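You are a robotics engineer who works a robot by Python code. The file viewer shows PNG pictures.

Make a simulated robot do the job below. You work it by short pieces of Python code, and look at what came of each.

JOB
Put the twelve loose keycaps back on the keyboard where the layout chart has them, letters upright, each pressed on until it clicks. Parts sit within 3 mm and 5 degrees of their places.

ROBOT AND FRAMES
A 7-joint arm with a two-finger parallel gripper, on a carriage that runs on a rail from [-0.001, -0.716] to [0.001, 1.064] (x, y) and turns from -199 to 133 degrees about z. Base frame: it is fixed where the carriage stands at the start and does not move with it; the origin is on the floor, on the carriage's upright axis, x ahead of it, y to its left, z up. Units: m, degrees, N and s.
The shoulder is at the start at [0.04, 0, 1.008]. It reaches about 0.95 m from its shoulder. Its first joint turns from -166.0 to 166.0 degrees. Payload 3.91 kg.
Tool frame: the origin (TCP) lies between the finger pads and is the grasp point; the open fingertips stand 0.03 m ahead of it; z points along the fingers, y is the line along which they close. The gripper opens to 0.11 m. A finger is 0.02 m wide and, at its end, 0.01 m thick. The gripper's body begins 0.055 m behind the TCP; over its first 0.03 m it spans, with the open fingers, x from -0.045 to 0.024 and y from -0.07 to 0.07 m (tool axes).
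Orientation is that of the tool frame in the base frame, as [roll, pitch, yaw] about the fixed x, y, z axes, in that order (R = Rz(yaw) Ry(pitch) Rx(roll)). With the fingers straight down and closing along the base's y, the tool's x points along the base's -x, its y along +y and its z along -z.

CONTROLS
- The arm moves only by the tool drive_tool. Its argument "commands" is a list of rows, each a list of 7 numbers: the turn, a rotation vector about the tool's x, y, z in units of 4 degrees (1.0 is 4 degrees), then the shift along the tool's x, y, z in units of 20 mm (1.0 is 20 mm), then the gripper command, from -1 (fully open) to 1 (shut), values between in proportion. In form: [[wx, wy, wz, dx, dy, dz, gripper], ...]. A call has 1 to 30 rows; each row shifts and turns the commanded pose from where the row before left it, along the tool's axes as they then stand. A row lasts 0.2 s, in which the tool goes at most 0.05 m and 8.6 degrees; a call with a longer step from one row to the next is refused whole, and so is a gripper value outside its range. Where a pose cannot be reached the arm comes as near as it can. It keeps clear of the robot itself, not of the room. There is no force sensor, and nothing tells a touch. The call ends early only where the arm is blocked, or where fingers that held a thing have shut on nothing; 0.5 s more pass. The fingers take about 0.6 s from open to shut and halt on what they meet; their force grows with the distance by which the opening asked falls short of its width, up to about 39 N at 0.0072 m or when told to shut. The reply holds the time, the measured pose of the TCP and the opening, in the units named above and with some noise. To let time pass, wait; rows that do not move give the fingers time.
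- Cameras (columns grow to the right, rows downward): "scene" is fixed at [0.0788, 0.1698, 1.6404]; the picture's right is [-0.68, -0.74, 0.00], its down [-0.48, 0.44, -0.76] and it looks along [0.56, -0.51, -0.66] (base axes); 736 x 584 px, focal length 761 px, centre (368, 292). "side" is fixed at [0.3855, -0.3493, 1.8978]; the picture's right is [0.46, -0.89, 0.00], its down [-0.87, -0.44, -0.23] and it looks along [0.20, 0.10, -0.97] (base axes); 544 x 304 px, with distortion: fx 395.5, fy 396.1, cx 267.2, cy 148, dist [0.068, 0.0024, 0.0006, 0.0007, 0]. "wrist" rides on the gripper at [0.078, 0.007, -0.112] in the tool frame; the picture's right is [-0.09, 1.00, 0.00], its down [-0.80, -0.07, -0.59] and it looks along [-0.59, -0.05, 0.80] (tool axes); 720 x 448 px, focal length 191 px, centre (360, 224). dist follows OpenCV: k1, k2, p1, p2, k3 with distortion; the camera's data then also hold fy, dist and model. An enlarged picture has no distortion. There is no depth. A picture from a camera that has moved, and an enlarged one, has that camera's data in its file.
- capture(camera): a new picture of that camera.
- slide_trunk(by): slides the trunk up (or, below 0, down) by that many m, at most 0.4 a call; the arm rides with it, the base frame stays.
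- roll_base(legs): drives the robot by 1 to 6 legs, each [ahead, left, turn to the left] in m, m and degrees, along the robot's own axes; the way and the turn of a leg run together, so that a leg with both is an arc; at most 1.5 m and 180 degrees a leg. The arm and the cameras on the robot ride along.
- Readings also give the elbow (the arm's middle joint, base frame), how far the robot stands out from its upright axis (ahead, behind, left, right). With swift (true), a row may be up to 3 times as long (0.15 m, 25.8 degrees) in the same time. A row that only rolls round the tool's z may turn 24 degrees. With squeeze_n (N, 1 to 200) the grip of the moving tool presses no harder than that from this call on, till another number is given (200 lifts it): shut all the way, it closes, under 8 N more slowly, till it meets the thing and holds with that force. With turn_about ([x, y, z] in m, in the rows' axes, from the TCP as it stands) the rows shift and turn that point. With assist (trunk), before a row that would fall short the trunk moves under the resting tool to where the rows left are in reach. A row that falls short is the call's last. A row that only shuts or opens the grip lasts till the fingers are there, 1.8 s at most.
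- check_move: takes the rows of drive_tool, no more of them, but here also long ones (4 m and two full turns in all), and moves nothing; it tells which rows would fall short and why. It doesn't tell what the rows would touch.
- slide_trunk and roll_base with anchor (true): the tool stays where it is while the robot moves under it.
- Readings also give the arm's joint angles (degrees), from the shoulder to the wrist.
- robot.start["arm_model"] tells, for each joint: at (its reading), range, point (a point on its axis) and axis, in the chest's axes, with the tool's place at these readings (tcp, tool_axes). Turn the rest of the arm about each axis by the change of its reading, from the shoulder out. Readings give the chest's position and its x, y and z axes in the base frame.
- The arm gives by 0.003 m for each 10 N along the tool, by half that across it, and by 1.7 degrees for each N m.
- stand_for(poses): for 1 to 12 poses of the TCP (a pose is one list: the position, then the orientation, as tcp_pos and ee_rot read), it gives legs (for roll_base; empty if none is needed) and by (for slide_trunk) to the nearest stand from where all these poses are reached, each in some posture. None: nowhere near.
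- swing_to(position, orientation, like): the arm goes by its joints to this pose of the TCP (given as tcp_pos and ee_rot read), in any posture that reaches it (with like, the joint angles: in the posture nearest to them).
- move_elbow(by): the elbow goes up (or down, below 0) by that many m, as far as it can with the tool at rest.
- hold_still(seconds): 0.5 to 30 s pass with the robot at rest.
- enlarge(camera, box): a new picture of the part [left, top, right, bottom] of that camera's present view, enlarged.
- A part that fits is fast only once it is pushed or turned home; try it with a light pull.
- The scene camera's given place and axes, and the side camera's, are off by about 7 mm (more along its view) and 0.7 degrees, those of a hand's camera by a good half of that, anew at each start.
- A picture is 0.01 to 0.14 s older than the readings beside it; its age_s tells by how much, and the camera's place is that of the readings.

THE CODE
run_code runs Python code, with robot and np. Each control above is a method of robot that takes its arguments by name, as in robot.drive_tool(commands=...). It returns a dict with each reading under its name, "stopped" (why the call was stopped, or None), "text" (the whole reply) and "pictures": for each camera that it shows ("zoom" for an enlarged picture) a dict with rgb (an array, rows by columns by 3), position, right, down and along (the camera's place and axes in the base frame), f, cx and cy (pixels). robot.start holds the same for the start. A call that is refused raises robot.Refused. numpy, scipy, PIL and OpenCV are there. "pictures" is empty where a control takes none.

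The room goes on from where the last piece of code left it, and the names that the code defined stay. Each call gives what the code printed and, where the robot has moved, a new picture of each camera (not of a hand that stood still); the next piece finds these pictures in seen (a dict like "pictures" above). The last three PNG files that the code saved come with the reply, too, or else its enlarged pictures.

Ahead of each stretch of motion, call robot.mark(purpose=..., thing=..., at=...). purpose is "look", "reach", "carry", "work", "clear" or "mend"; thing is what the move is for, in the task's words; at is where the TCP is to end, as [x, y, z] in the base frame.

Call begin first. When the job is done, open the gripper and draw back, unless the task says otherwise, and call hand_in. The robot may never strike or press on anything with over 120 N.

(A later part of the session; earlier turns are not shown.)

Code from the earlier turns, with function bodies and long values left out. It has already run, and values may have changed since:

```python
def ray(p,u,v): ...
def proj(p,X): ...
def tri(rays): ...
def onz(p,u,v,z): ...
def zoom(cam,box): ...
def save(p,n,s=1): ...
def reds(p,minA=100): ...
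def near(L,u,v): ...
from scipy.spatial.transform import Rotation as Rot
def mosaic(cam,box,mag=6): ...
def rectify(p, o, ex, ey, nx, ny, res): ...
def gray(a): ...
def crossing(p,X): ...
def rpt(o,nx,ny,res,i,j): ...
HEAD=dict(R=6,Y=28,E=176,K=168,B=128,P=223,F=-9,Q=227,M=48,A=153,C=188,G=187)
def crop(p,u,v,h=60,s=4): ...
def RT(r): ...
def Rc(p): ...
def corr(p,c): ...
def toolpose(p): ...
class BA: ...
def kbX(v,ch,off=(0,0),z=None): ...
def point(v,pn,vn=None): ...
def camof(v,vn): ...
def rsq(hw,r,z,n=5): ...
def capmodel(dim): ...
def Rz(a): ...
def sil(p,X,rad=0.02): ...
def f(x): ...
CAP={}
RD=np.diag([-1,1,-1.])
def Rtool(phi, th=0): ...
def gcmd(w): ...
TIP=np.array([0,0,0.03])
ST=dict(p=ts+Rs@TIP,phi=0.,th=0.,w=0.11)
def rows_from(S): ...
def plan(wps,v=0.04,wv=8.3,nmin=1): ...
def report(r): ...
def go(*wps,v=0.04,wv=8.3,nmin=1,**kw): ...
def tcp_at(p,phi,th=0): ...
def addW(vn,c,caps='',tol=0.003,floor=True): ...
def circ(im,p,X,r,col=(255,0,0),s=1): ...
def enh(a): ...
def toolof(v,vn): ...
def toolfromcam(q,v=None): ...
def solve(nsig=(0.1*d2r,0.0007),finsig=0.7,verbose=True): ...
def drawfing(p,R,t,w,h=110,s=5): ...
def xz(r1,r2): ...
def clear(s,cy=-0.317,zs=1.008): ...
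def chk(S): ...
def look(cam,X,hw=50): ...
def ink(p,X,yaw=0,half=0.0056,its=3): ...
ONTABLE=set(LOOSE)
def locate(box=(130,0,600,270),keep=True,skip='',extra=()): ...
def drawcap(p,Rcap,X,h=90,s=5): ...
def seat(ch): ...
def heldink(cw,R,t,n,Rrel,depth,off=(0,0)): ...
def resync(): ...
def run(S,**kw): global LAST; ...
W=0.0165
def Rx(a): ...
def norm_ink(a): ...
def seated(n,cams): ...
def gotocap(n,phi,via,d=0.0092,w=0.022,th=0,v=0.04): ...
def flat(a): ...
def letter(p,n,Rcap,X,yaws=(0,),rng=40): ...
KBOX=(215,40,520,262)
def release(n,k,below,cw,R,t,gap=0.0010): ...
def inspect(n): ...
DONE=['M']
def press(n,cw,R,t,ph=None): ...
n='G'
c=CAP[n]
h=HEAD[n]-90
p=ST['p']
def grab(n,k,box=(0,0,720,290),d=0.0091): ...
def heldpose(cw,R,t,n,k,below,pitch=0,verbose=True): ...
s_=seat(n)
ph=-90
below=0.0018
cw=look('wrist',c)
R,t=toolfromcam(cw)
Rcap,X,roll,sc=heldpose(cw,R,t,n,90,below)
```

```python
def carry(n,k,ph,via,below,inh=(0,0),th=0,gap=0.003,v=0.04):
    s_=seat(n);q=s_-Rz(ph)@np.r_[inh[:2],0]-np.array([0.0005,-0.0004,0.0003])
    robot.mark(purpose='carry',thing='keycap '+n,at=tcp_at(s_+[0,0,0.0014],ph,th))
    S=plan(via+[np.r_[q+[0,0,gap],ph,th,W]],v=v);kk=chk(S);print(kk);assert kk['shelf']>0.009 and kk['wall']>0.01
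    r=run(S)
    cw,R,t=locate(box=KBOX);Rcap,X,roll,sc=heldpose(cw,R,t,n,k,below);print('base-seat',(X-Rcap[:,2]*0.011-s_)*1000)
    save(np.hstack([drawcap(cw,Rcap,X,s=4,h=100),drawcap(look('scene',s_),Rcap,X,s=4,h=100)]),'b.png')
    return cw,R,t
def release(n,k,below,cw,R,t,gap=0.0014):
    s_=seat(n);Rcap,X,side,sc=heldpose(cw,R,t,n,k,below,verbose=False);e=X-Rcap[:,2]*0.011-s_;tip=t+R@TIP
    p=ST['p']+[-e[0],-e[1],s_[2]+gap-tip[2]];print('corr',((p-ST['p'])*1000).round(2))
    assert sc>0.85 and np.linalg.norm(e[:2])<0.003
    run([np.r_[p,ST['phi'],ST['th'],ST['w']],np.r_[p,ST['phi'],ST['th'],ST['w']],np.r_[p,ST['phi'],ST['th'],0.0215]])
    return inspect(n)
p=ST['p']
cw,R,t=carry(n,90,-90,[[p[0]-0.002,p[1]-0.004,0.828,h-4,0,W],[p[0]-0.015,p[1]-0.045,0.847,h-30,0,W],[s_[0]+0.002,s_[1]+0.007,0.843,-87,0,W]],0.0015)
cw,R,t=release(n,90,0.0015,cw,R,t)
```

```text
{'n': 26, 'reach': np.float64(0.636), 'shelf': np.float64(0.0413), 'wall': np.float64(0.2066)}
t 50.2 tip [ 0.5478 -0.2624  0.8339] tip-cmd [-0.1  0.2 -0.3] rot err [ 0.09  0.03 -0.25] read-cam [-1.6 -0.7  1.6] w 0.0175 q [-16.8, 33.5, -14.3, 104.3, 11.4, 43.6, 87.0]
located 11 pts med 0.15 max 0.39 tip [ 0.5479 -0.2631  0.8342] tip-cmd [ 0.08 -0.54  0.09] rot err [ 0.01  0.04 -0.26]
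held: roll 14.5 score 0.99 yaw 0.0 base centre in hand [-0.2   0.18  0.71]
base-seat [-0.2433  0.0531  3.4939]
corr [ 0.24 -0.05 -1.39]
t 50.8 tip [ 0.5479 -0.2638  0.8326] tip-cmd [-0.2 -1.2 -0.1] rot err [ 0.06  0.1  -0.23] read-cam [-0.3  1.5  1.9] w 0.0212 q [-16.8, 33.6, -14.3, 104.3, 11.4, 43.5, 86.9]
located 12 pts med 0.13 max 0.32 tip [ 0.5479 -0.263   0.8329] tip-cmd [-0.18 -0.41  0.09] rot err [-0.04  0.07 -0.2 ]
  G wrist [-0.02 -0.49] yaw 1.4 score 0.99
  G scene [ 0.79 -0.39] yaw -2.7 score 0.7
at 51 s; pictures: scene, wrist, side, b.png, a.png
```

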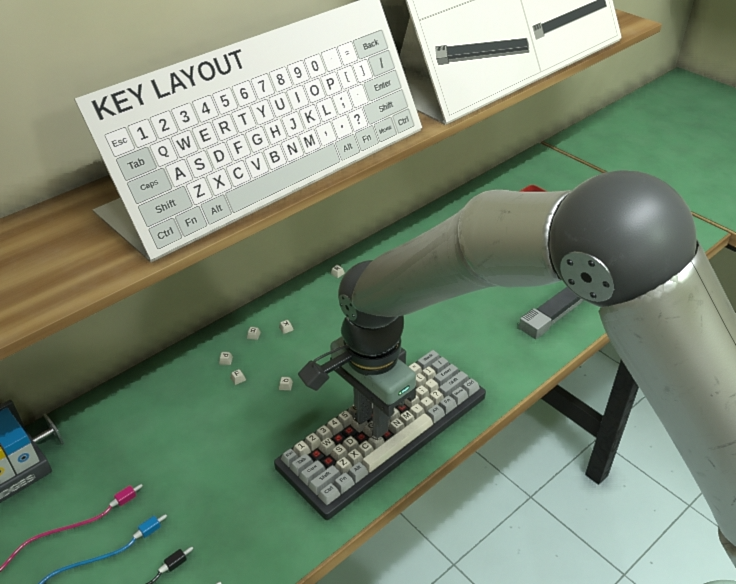

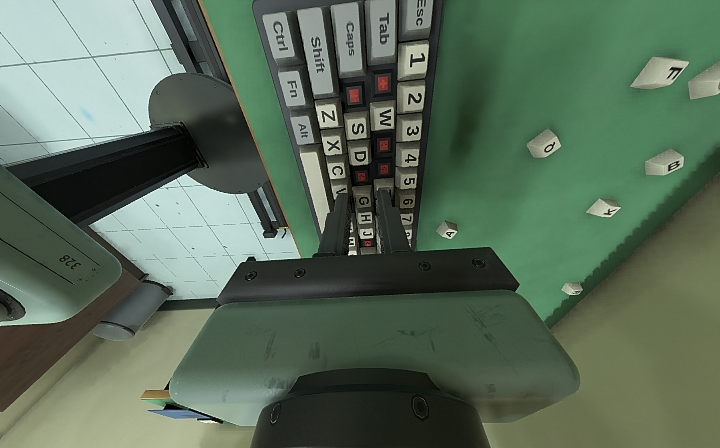

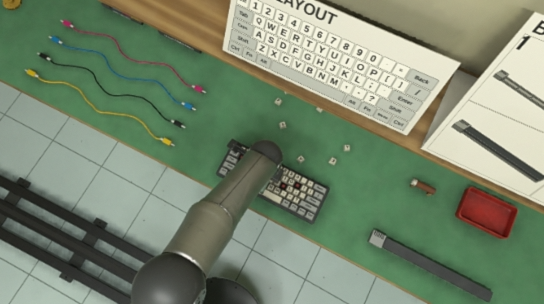

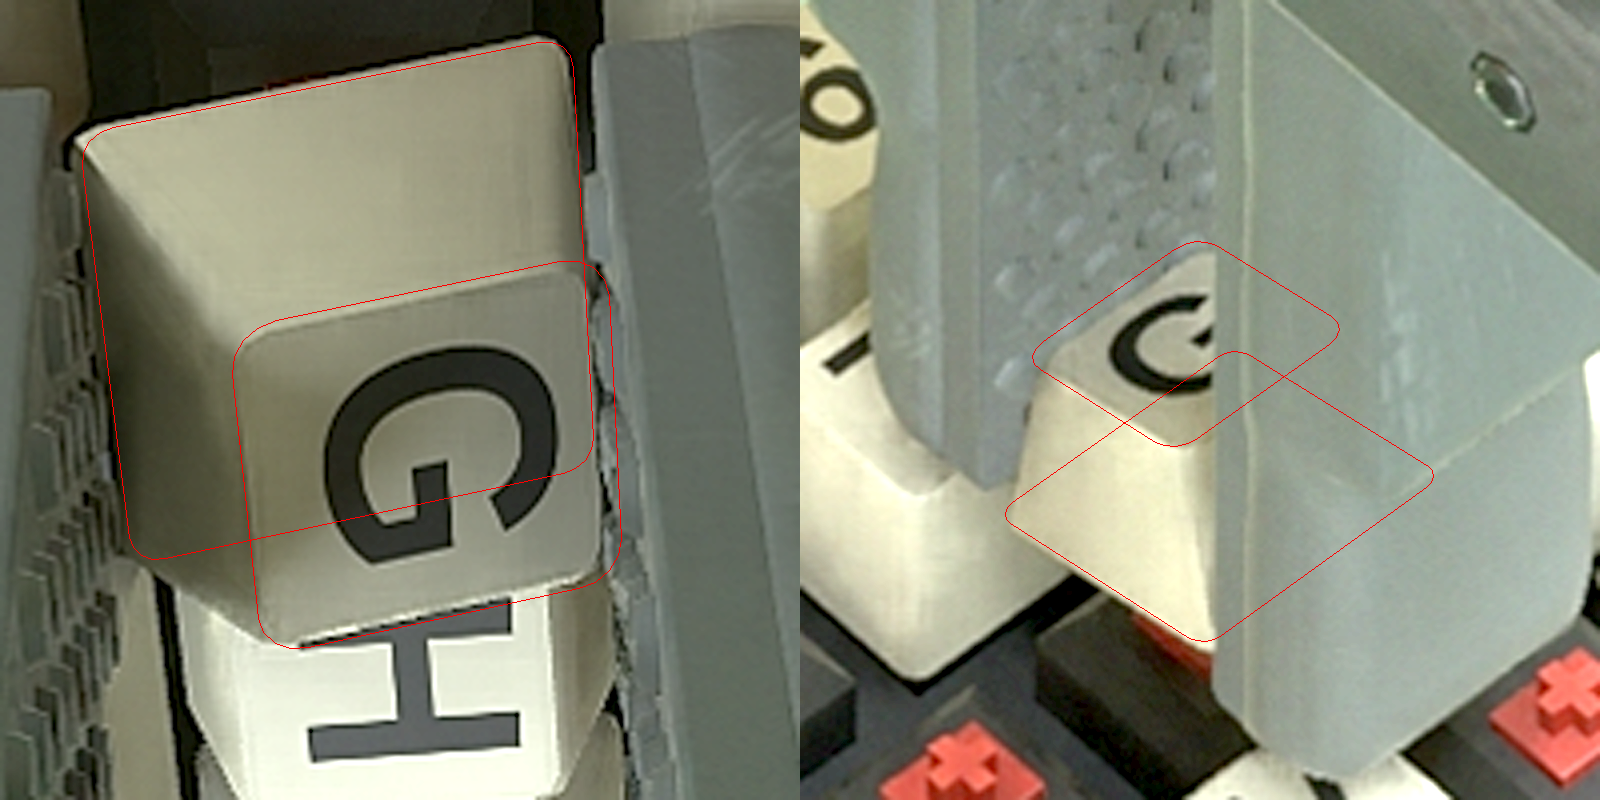

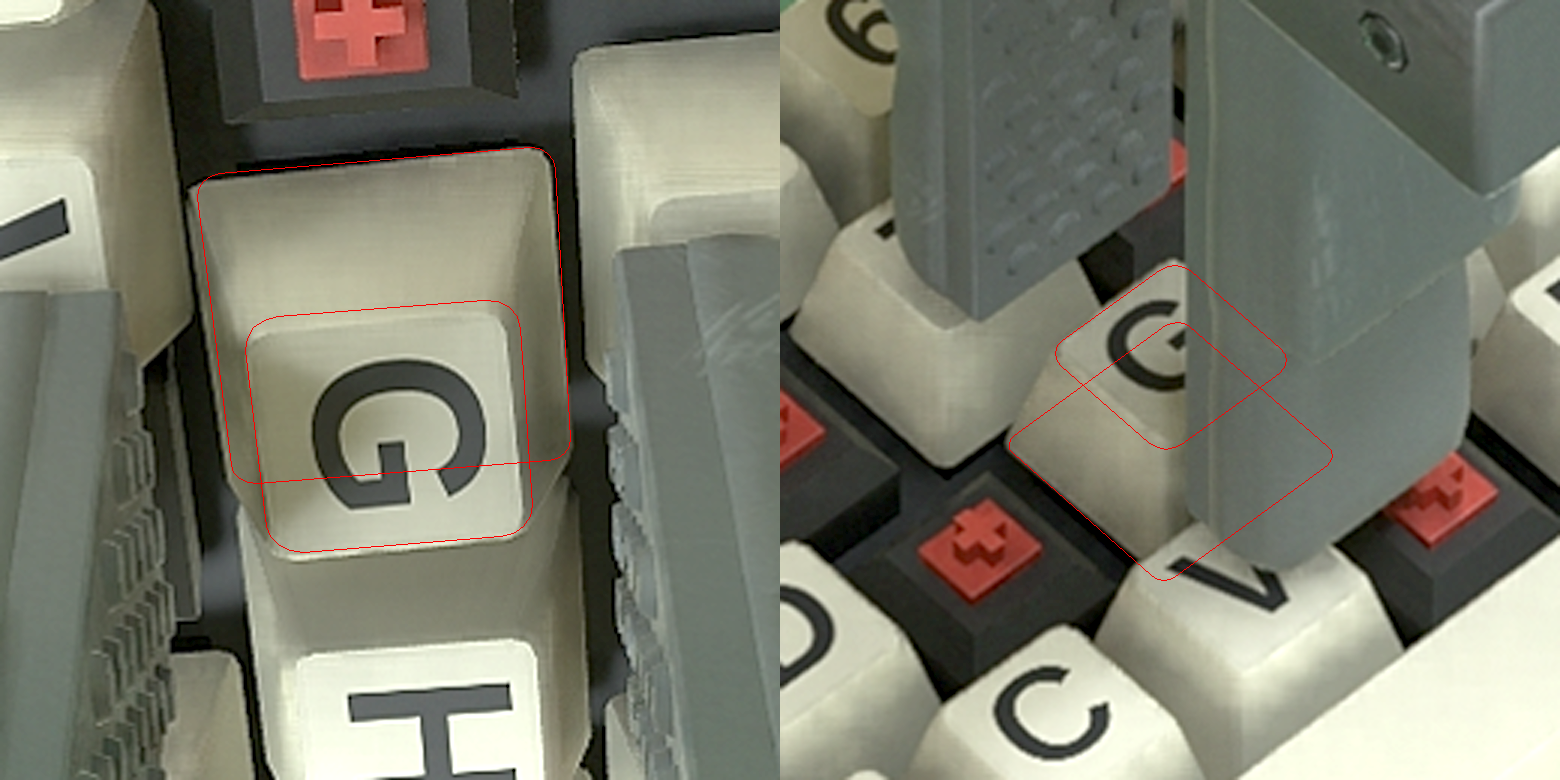

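```python
def gotocap(n,phi,via,d=0.0092,w=0.0225,th=0,v=0.04,off=(0.0007,-0.0004,0),hover=0.004,dry=False):
    c=CAP[n]-np.array(off)
    S=plan(via+[np.r_[c+[0,0,hover],phi,th,w],np.r_[c-[0,0,d],phi,th,w]],v=v);S[:,5]=np.where(S[:,5]>0.004,w,0)
    k=chk(S);print(k)
    if dry: return S
    assert k['shelf']>0.008 and k['wall']>0.01
    robot.mark(purpose='reach',thing='keycap '+n,at=tcp_at(CAP[n]-[0,0,d],phi,th))
    return run(S)
press('G',cw,R,t)
n='E';c=CAP[n];h=HEAD[n]-270;p=ST['p']
r=gotocap(n,h,[[p[0],p[1],0.838,-90,0,0],[p[0]+0.025,p[1]-0.03,0.846,-91,0,0.0225],[0.635,c[1]+0.02,0.835,h,0,0.0225],[c[0]-0.018,c[1]+0.005,0.819,h,0,0.0225]],hover=0.003)
below,inh,sc,w=grab(n,-90)
```

```text
t 52.2 tip [ 0.5476 -0.262   0.8319] tip-cmd [-1.   0.5  5.5] rot err [ 0.02  0.05 -0.3 ] read-cam [-0.6 -1.4  1. ] w 0.0 q [-16.8, 33.9, -14.3, 104.1, 11.6, 43.3, 86.9]
located 13 pts med 0.17 max 0.37 tip [ 0.5489 -0.2628  0.8318] tip-cmd [ 0.32 -0.21  5.48] rot err [-0.02 -0.05 -0.22]
PRESSED G tip-seat [0.51 0.2  0.39]
{'n': 9, 'reach': np.float64(0.645), 'shelf': np.float64(0.0083), 'wall': np.float64(0.1432)}
t 54.5 tip [ 0.6784 -0.4106  0.8001] tip-cmd [0.3 0.  0.3] rot err [ 0.09  0.41 -0.03] read-cam [-1.1 -0.8  1.2] w 0.023 q [0.3, 54.1, -14.9, 70.9, 14.4, 57.2, 77.4]
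located 11 pts med 0.29 max 0.76 tip [ 0.6783 -0.4108  0.7992] tip-cmd [ 0.15 -0.22 -0.61] rot err [0.03 0.42 0.03]
cap-tip [0.14 0.57 9.81]
  G scene [0.34 0.02] yaw 1.4 score 1.0
t 54.9 tip [ 0.678  -0.4112  0.8012] tip-cmd [-1.1 -0.4  0.8] rot err [ 0.03  0.39 -0.  ] read-cam [0.5 1.2 1.1] w 0.0166 q [0.3, 54.2, -15.0, 70.4, 14.4, 57.5, 77.5]
located 12 pts med 0.27 max 0.75 tip [ 0.6797 -0.4106  0.801 ] tip-cmd [0.63 0.25 0.59] rot err [0.02 0.36 0.03]
cap-tip [ 0.52 -0.84  7.97]
held: roll -1.6 score 0.98 yaw 0.3 base centre in hand [-0.56  0.05 -1.25]
below est 3.24 bench 3.03
held: roll -1.9 score 0.98 yaw 0.4 base centre in hand [ 0.5   0.05 -2.92]
at 55 s; pictures: scene, wrist, side, a.png, b.png
```

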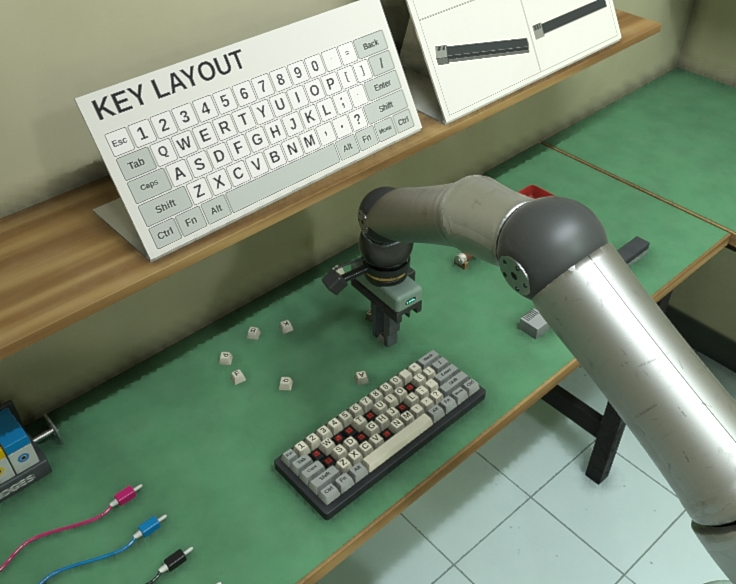

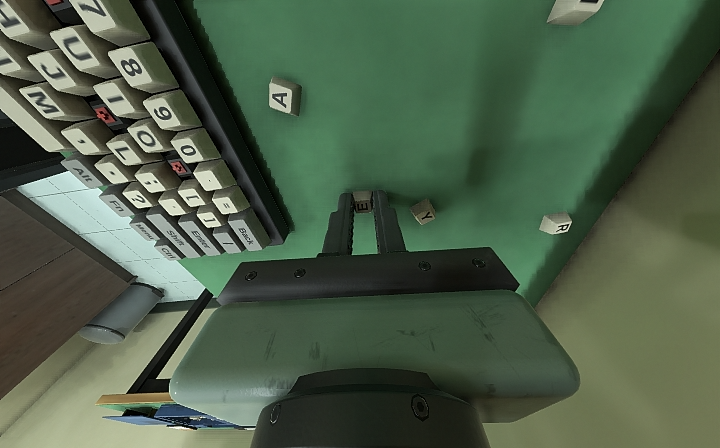

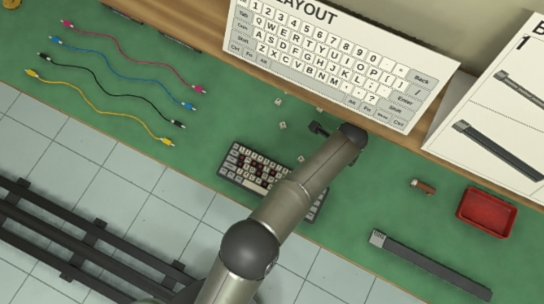

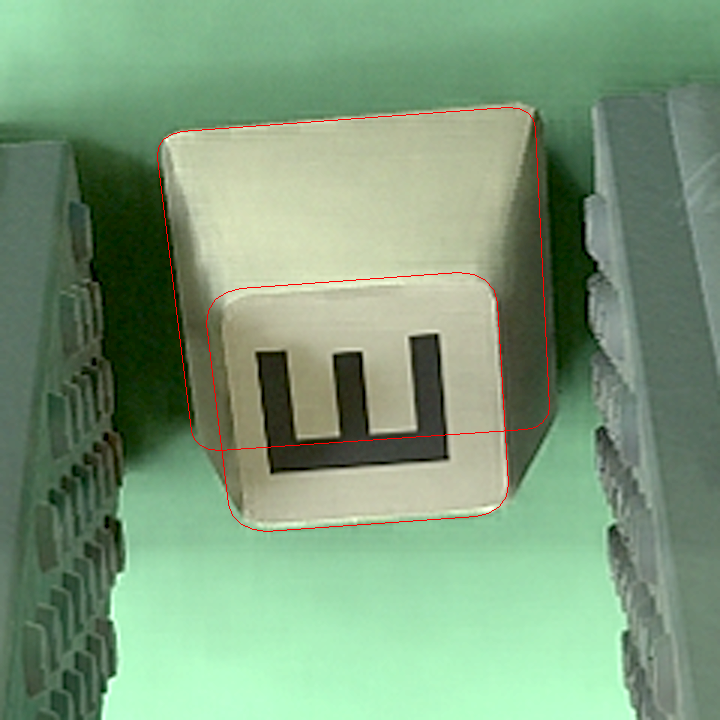

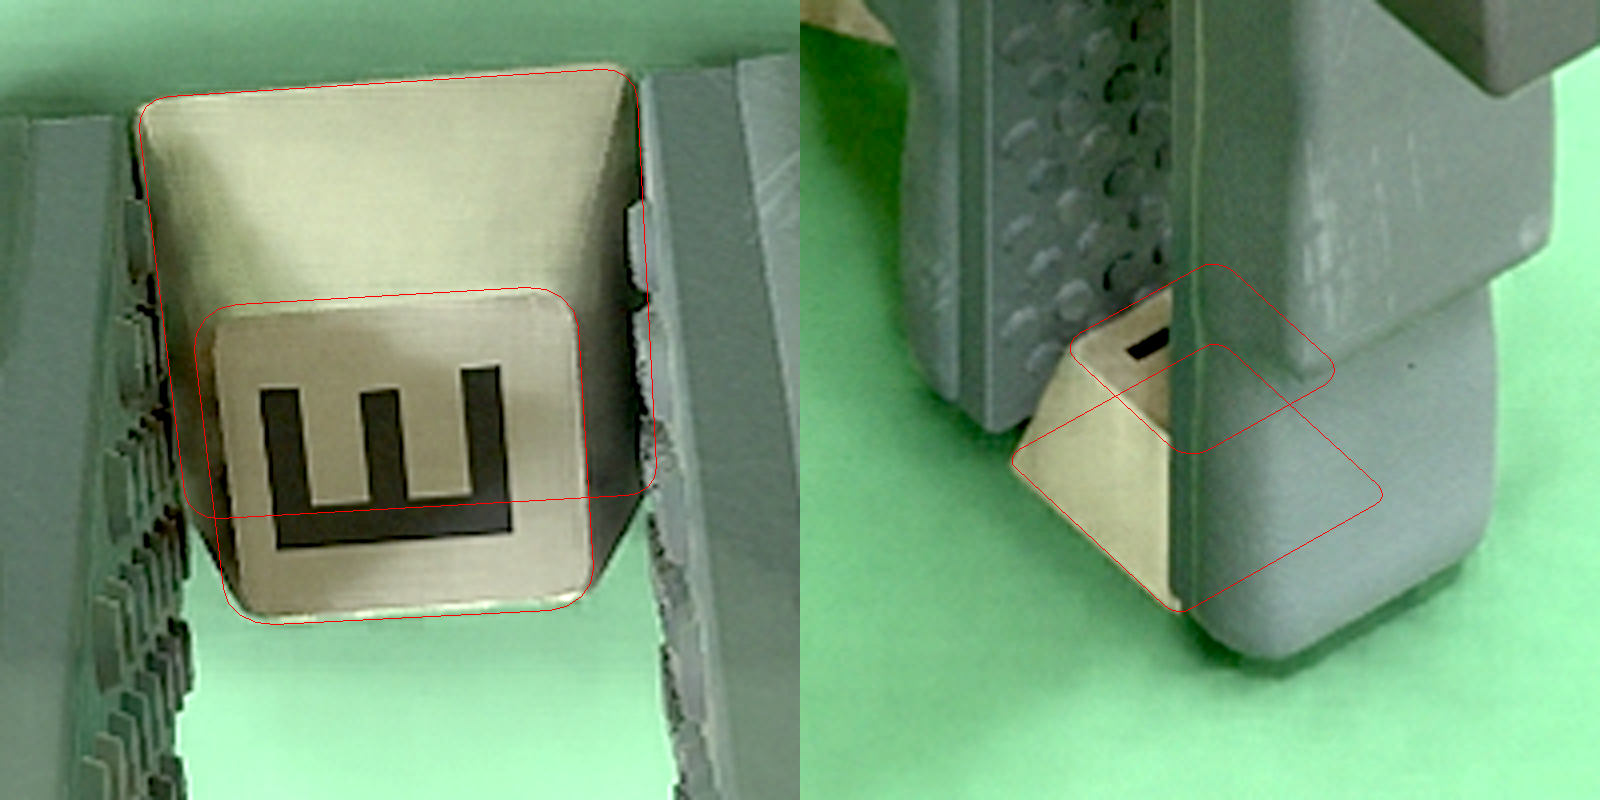

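```python
W=0.016
robot.mark(purpose='mend',thing='keycap E',at=tcp_at(c-[0,0,0.0096],h))
def afterclose(n,k,box,pitch=0):
    c=CAP[n];h=ST['phi']
    cw,R,t=locate(box=box,keep=False);e=Rz(h).T@(c-t-R@TIP);print('cap-tip',(e*1000).round(2))
    Rcap,X,roll,sc=heldpose(cw,R,t,n,k,0.0015,verbose=False)
    ex=(Rz(h).T@(X-c))[0];below=0.0015-ex/0.62;print('below est',round(below*1000,2),'bench',round((0.011-e[2])*1000,2))
    below=float(np.clip(below,0.0006,max(0.0008,0.011-e[2]+0.0002)))
    Rcap,X,roll,sc=heldpose(cw,R,t,n,k,below)
    save(np.hstack([drawcap(cw,Rcap,X,s=4,h=100),drawcap(look('scene',c),Rcap,X,s=4,h=100)]),'b.png')
    inh=(R@RD.T).T@(X-Rcap[:,2]*0.011-t-R@TIP)
    return below,inh,roll,sc
p=ST['p']+Rz(h)@np.array([0.0003,-0.0003,-0.0013])
r=run([np.r_[ST['p'],h,0,0.0215],np.r_[p,h,0,0.0215]])
cw,R,t=locate(box=(100,0,620,262),keep=False);e=Rz(h).T@(c-t-R@TIP);print('cap-tip',(e*1000).round(2))
if e[2]>0.0090:
    r=run([np.r_[p,h,0,W]])
    below,inh,roll,sc=afterclose(n,-90,(100,0,620,262))
```

```text
t 56.0 tip [ 0.6785 -0.4104  0.7991] tip-cmd [-0.2  0.7 -0.1] rot err [0.02 0.41 0.09] read-cam [-0.8 -0.3  2.3] w 0.0214 q [0.3, 54.1, -14.9, 70.8, 14.4, 57.2, 77.4]
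located 8 pts med 0.32 max 0.63 tip [ 0.6784 -0.4109  0.7995] tip-cmd [-0.38  0.2   0.31] rot err [-0.    0.37  0.05]
cap-tip [0.09 0.46 9.55]
t 56.6 tip [ 0.6786 -0.4104  0.7994] tip-cmd [-0.1  0.7  0.2] rot err [0.02 0.41 0.09] read-cam [-0.7 -0.3  2.3] w 0.0174 q [0.3, 54.1, -15.0, 70.7, 14.4, 57.2, 77.4]
located 8 pts med 0.31 max 0.64 tip [ 0.6787 -0.4109  0.7998] tip-cmd [-0.06  0.21  0.62] rot err [-0.01  0.37  0.05]
cap-tip [0.13 0.14 9.24]
below est 2.12 bench 1.76
held: roll -12.1 score 0.98 yaw 0.4 base centre in hand [ 0.03  0.05 -0.06]
at 57 s; pictures: scene, wrist, side, b.png
```

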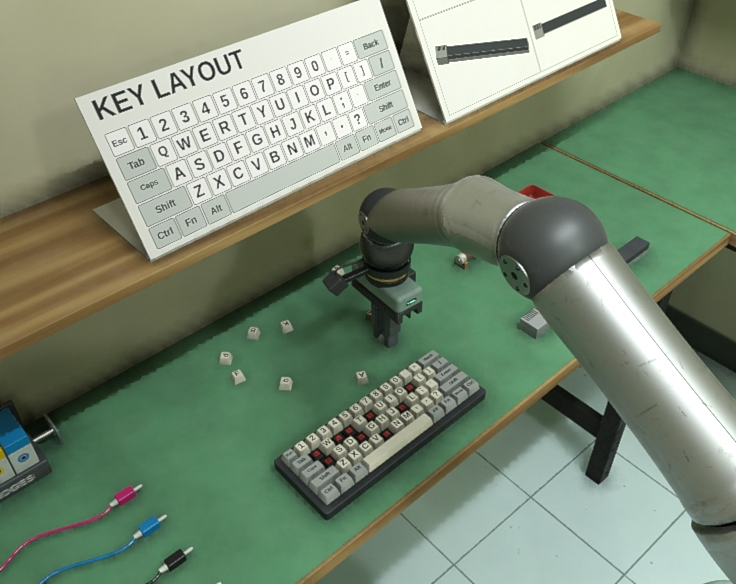

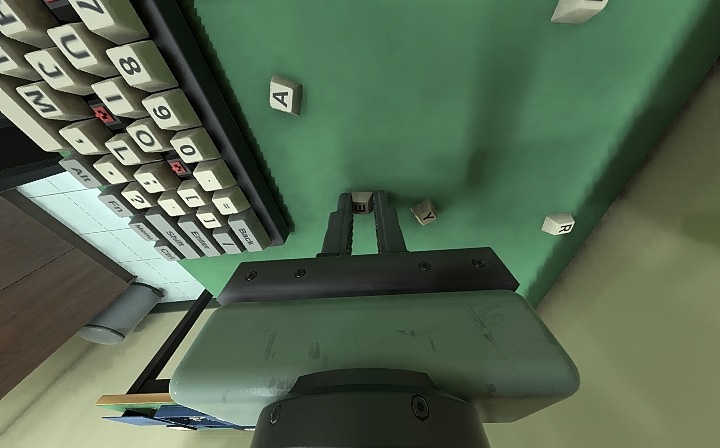

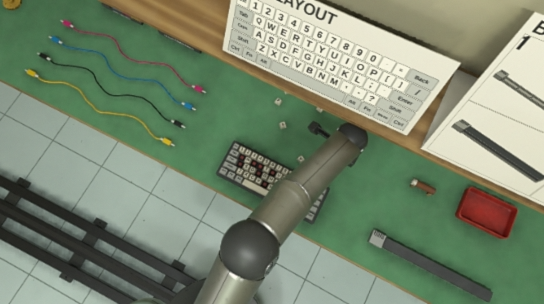

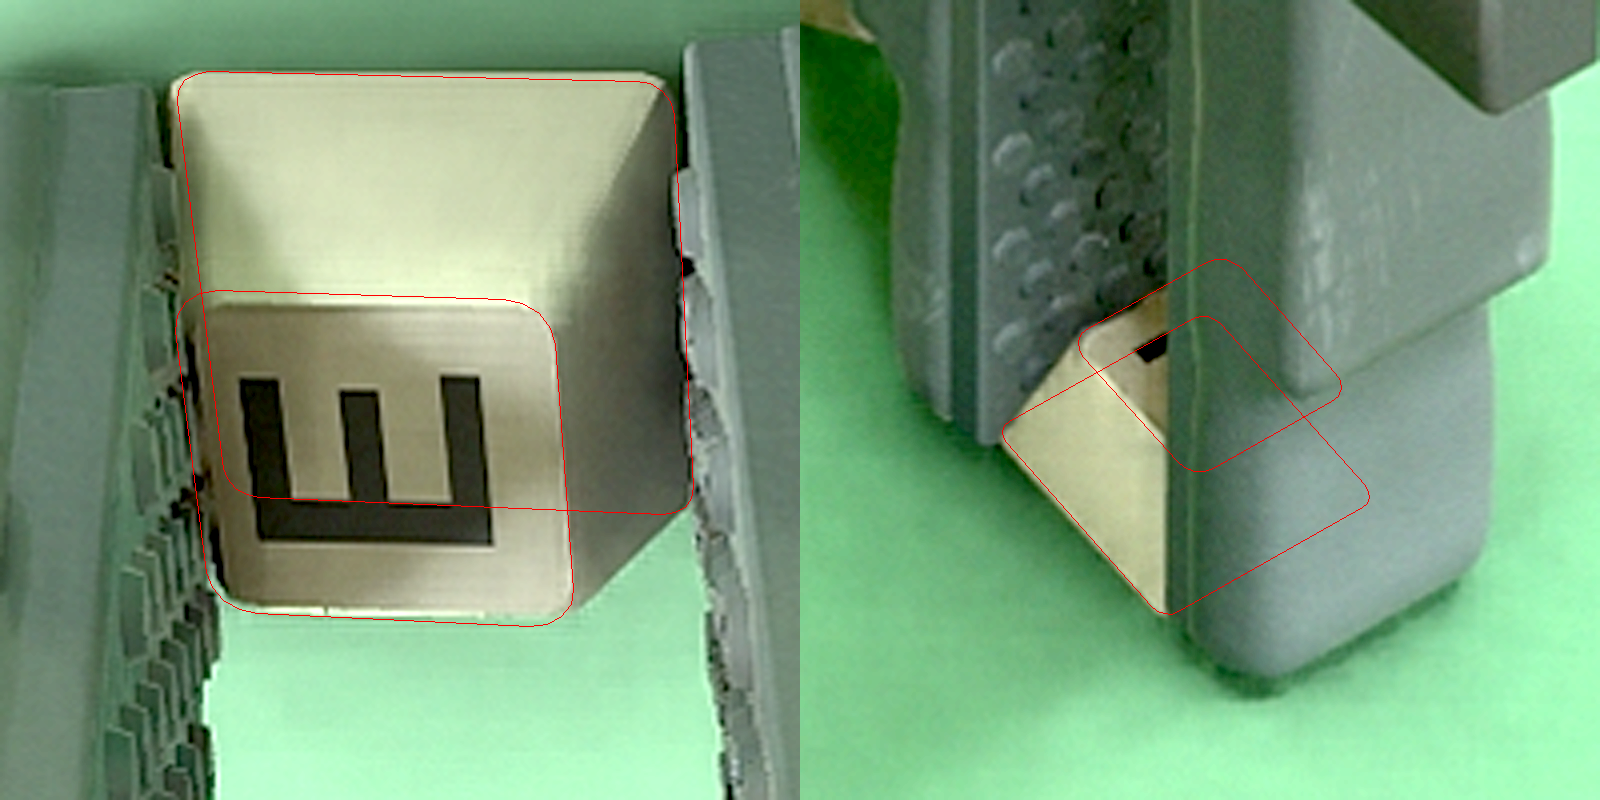

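```python
p=ST['p'];s_=seat(n)
cw,R,t=carry(n,-90,90,[[p[0]-0.008,p[1]+0.002,0.811,h+1,0,W],[0.637,p[1]+0.02,0.834,h+15,0,W],[0.61,p[1]+0.06,0.846,h+50,0,W],[s_[0]+0.002,s_[1]-0.007,0.843,87,0,W]],below,inh)
cw,R,t=release(n,-90,below,cw,R,t)
```

```text
{'n': 28, 'reach': np.float64(0.639), 'shelf': np.float64(0.0114), 'wall': np.float64(0.1493)}
t 62.7 tip [ 0.5669 -0.2197  0.8344] tip-cmd [-0.   0.2  0.3] rot err [-0.04  0.24 -0.12] read-cam [-0.1  0.8  1. ] w 0.0174 q [10.6, 38.9, 28.5, 98.6, -23.5, 48.8, -61.3]
located 12 pts med 0.08 max 0.17 tip [ 0.5672 -0.2204  0.8344] tip-cmd [ 0.29 -0.51  0.26] rot err [-0.08  0.23 -0.11]
held: roll -13.1 score 0.98 yaw 0.3 base centre in hand [-0.25  0.05  0.09]
base-seat [-0.2077 -0.3931  3.0509]
corr [ 0.21  0.39 -1.56]
t 63.6 tip [ 0.5678 -0.2194  0.8314] tip-cmd [ 0.7  0.1 -1.2] rot err [-0.07  0.13 -0.2 ] read-cam [-1.3  0.4  2.1] w 0.0214 q [10.5, 39.1, 28.4, 98.6, -23.5, 48.6, -61.1]
located 12 pts med 0.11 max 0.18 tip [ 0.5673 -0.22    0.8323] tip-cmd [ 0.19 -0.51 -0.25] rot err [-0.05  0.2  -0.24]
  E wrist [0.2  0.76] yaw 1.3 score 0.98
  E scene [ 0.98 -0.35] yaw -0.8 score 0.6
at 64 s; pictures: scene, wrist, side, b.png, a.png
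```

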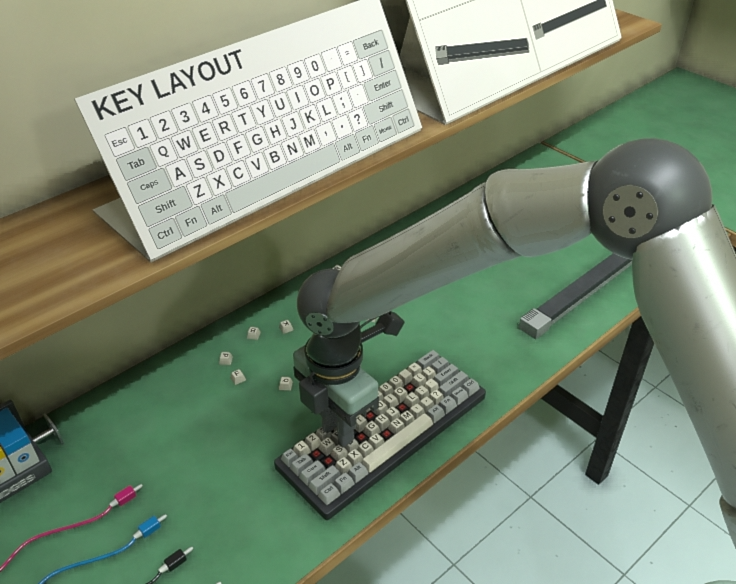

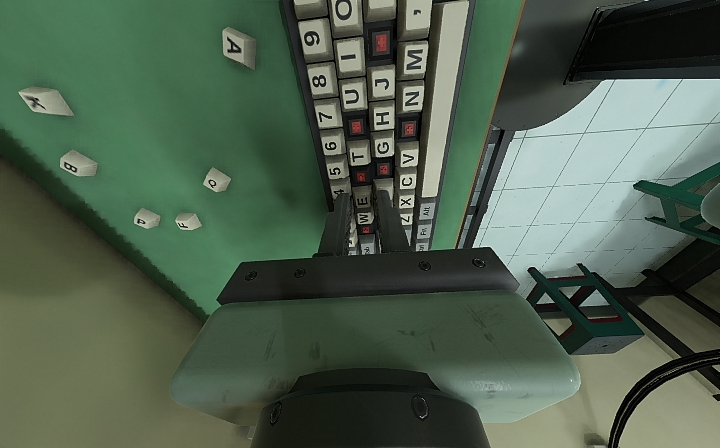

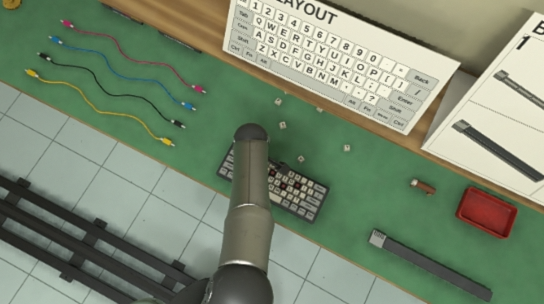

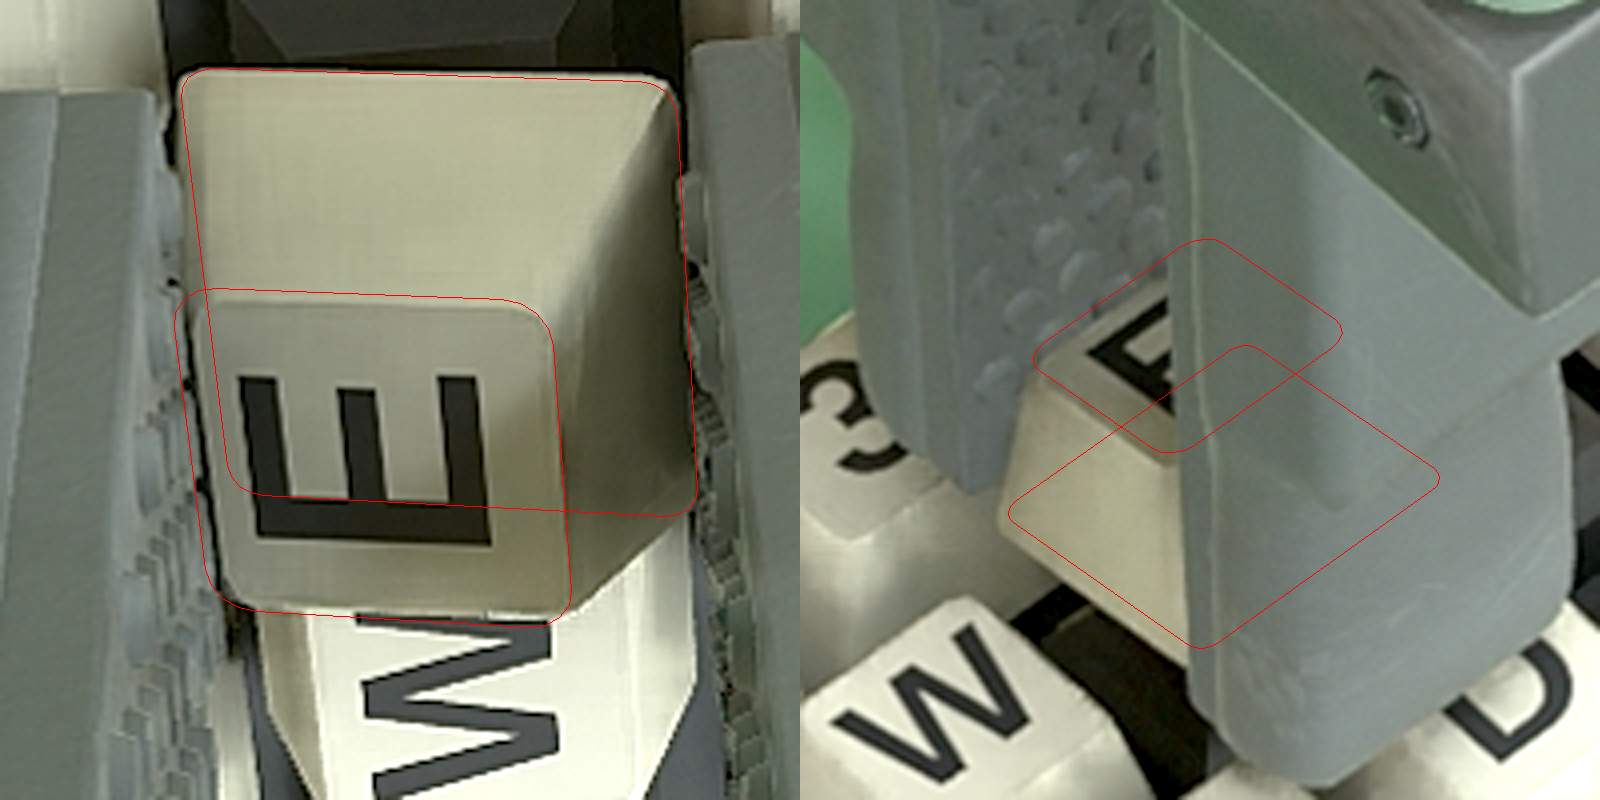

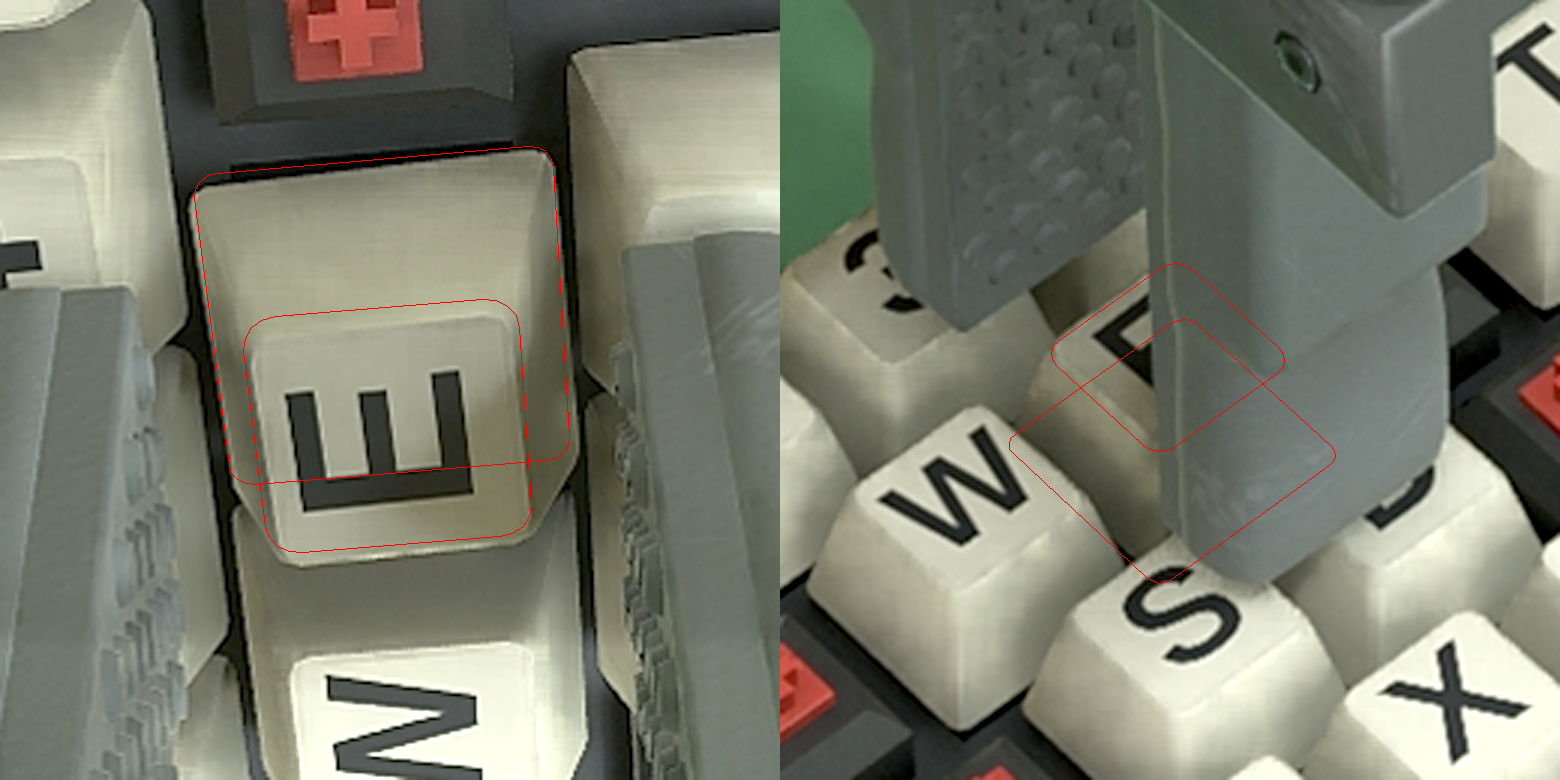

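```python
def grab(n,k,box=(100,0,620,262)):
    c=CAP[n];h=ST['phi']
    cw,R,t=locate(box=box);e=Rz(h).T@(c-t-R@TIP);print('cap-tip',(e*1000).round(2))
    if DONE: seated(DONE[-1],[look('scene',seat(DONE[-1]))])
    assert np.linalg.norm(e[:2])<0.003
    dx=e[0] if abs(e[0])>0.0012 else 0
    dy=0 if 0.00035<abs(e[1])<0.0013 else e[1]-np.sign(e[1])*0.0007
    dz=0 if e[2]>0.0092 else e[2]-0.0096
    p=ST['p']+Rz(h)@np.array([dx,dy,dz]);print('fix',np.array([dx,dy,dz])*1000)
    ONTABLE.discard(n)
    run(([np.r_[p,h,ST['th'],ST['w']]] if (dx or dy or dz) else [])+[np.r_[p,h,ST['th'],W]])
    return afterclose(n,k,box)
press('E',cw,R,t)
n='A';c=CAP[n];h=HEAD[n]-90;p=ST['p']
r=gotocap(n,h,[[p[0],p[1],0.838,90,0,0],[p[0]+0.025,p[1]-0.035,0.846,80,0,0.0225],[c[0]-0.012,c[1]+0.012,0.835,h+1,0,0.0225]],d=0.0094,off=(-0.0002,-0.0002,0))
below,inh,roll,sc=grab(n,90)
```

```text
t 65.0 tip [ 0.5674 -0.2201  0.8315] tip-cmd [ 0.2 -0.3  4.8] rot err [ 0.05 -0.07 -0.22] read-cam [-1.4  1.5  1.9] w 0.0001 q [10.5, 39.2, 28.3, 98.7, -23.6, 48.3, -61.1]
located 14 pts med 0.13 max 0.49 tip [ 0.5674 -0.22    0.8319] tip-cmd [ 0.21 -0.23  5.19] rot err [ 0.01 -0.01 -0.24]
PRESSED E tip-seat [0.02 0.28 0.44]
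{'n': 8, 'reach': np.float64(0.603), 'shelf': np.float64(0.0218), 'wall': np.float64(0.1768)}
t 67.1 tip [ 0.6413 -0.3278  0.7999] tip-cmd [-1.1  0.3  0.2] rot err [-0.1   0.04  0.29] read-cam [ 0.5 -0.1  2.1] w 0.0233 q [14.3, 48.6, 20.3, 83.5, -19.5, 51.4, -51.9]
located 14 pts med 0.12 max 0.28 tip [ 0.6418 -0.3278  0.7993] tip-cmd [-0.65  0.34 -0.26] rot err [-0.08  0.05  0.28]
cap-tip [-0.29 -0.64  9.66]
  E scene [0.37 0.04] yaw 1.4 score 0.99
fix [0 0 0]
t 67.4 tip [ 0.6413 -0.3285  0.7985] tip-cmd [-1.1 -0.4 -1.1] rot err [-0.05  0.11 -0.15] read-cam [0.5 0.6 3.4] w 0.0171 q [14.2, 48.6, 20.1, 83.5, -19.4, 51.4, -51.5]
located 13 pts med 0.12 max 0.22 tip [ 0.6418 -0.3278  0.7994] tip-cmd [-0.66  0.31 -0.22] rot err [-0.07  0.04 -0.2 ]
cap-tip [-0.26 -0.64  9.62]
below est 0.92 bench 1.38
held: roll 13.7 score 0.99 yaw 0.1 base centre in hand [-0.29  0.05  1.21]
at 67 s; pictures: scene, wrist, side, b.png
```

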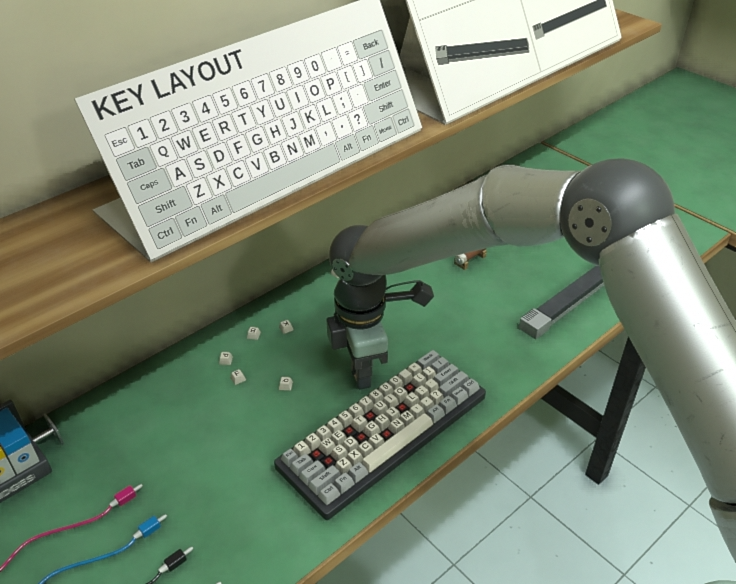

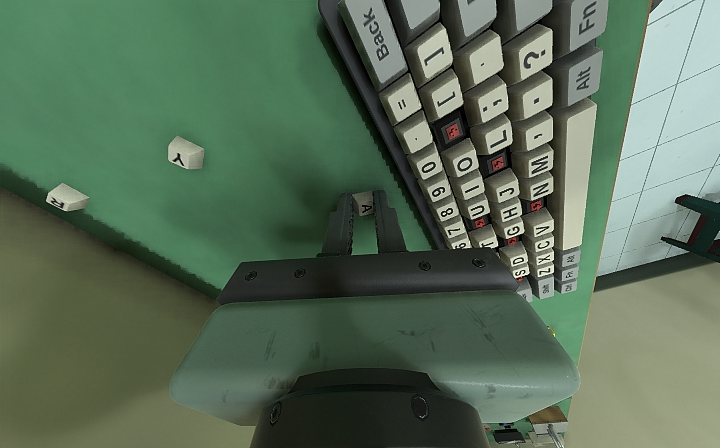

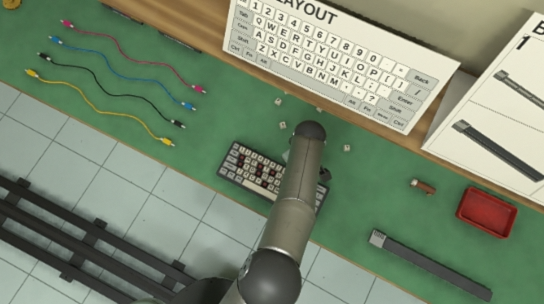

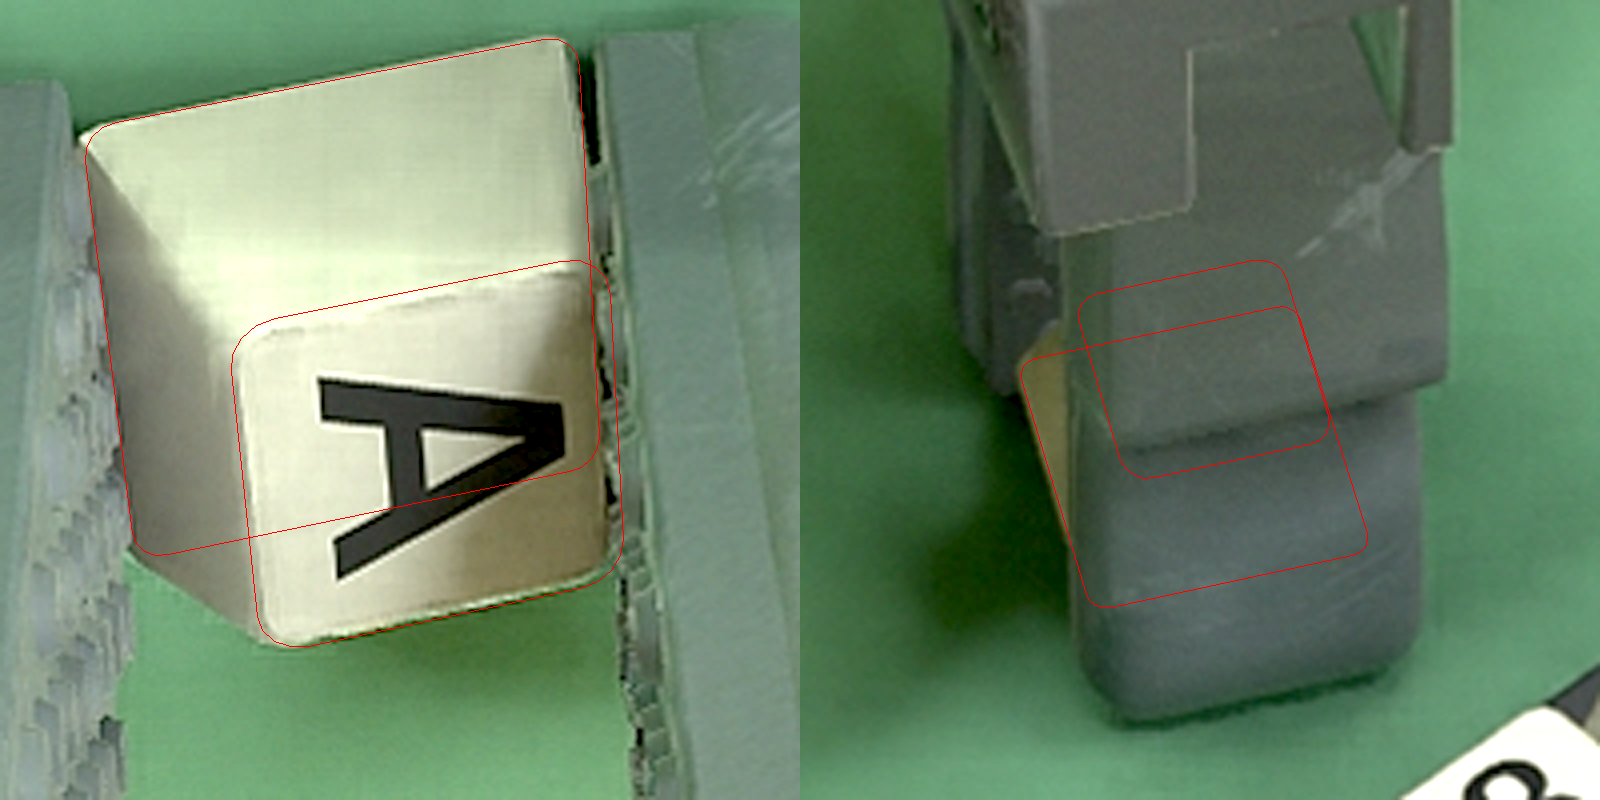

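```python
p=ST['p'];s_=seat(n);below+=0.0003
cw,R,t=carry(n,90,-90,[[p[0]-0.004,p[1]+0.003,0.823,h-3,0,W],[0.622,p[1]+0.03,0.845,h-30,0,W],[s_[0]+0.004,s_[1]-0.006,0.843,-87,0,W]],below,inh)
cw,R,t=release(n,90,below,cw,R,t)
```

```text
{'n': 23, 'reach': np.float64(0.601), 'shelf': np.float64(0.0216), 'wall': np.float64(0.179)}
t 72.4 tip [ 0.5484 -0.1888  0.835 ] tip-cmd [ 0.5 -1.9  0.8] rot err [ 0.09 -0.02 -0.15] read-cam [0.2 1.4 0.3] w 0.0172 q [-24.0, 34.9, -13.4, 101.3, 10.9, 44.9, 95.6]
located 5 pts med 0.07 max 0.18 tip [ 0.5489 -0.1882  0.8342] tip-cmd [ 1.05 -1.2   0.03] rot err [ 0.12 -0.05 -0.11]
held: roll 14.0 score 0.99 yaw -0.0 base centre in hand [-0.14  0.05  0.94]
base-seat [ 0.5537 -0.9538  3.6784]
corr [-0.55  0.95 -1.33]
t 73.3 tip [ 0.5471 -0.1859  0.8327] tip-cmd [-0.2  0.2 -0.1] rot err [ 0.14 -0.07 -0.01] read-cam [-0.2 -2.2  0.1] w 0.0214 q [-24.1, 35.0, -13.3, 101.4, 10.9, 44.8, 95.6]
located 4 pts med 0.07 max 0.14 tip [ 0.5485 -0.187   0.8331] tip-cmd [ 1.21 -1.01  0.27] rot err [ 0.1  -0.12 -0.01]
  A wrist [ 0.48 -0.6 ] yaw 1.0 score 0.98
  A scene [ 1.41 -0.43] yaw 0.7 score 0.62
at 73 s; pictures: scene, wrist, side, b.png, a.png
```

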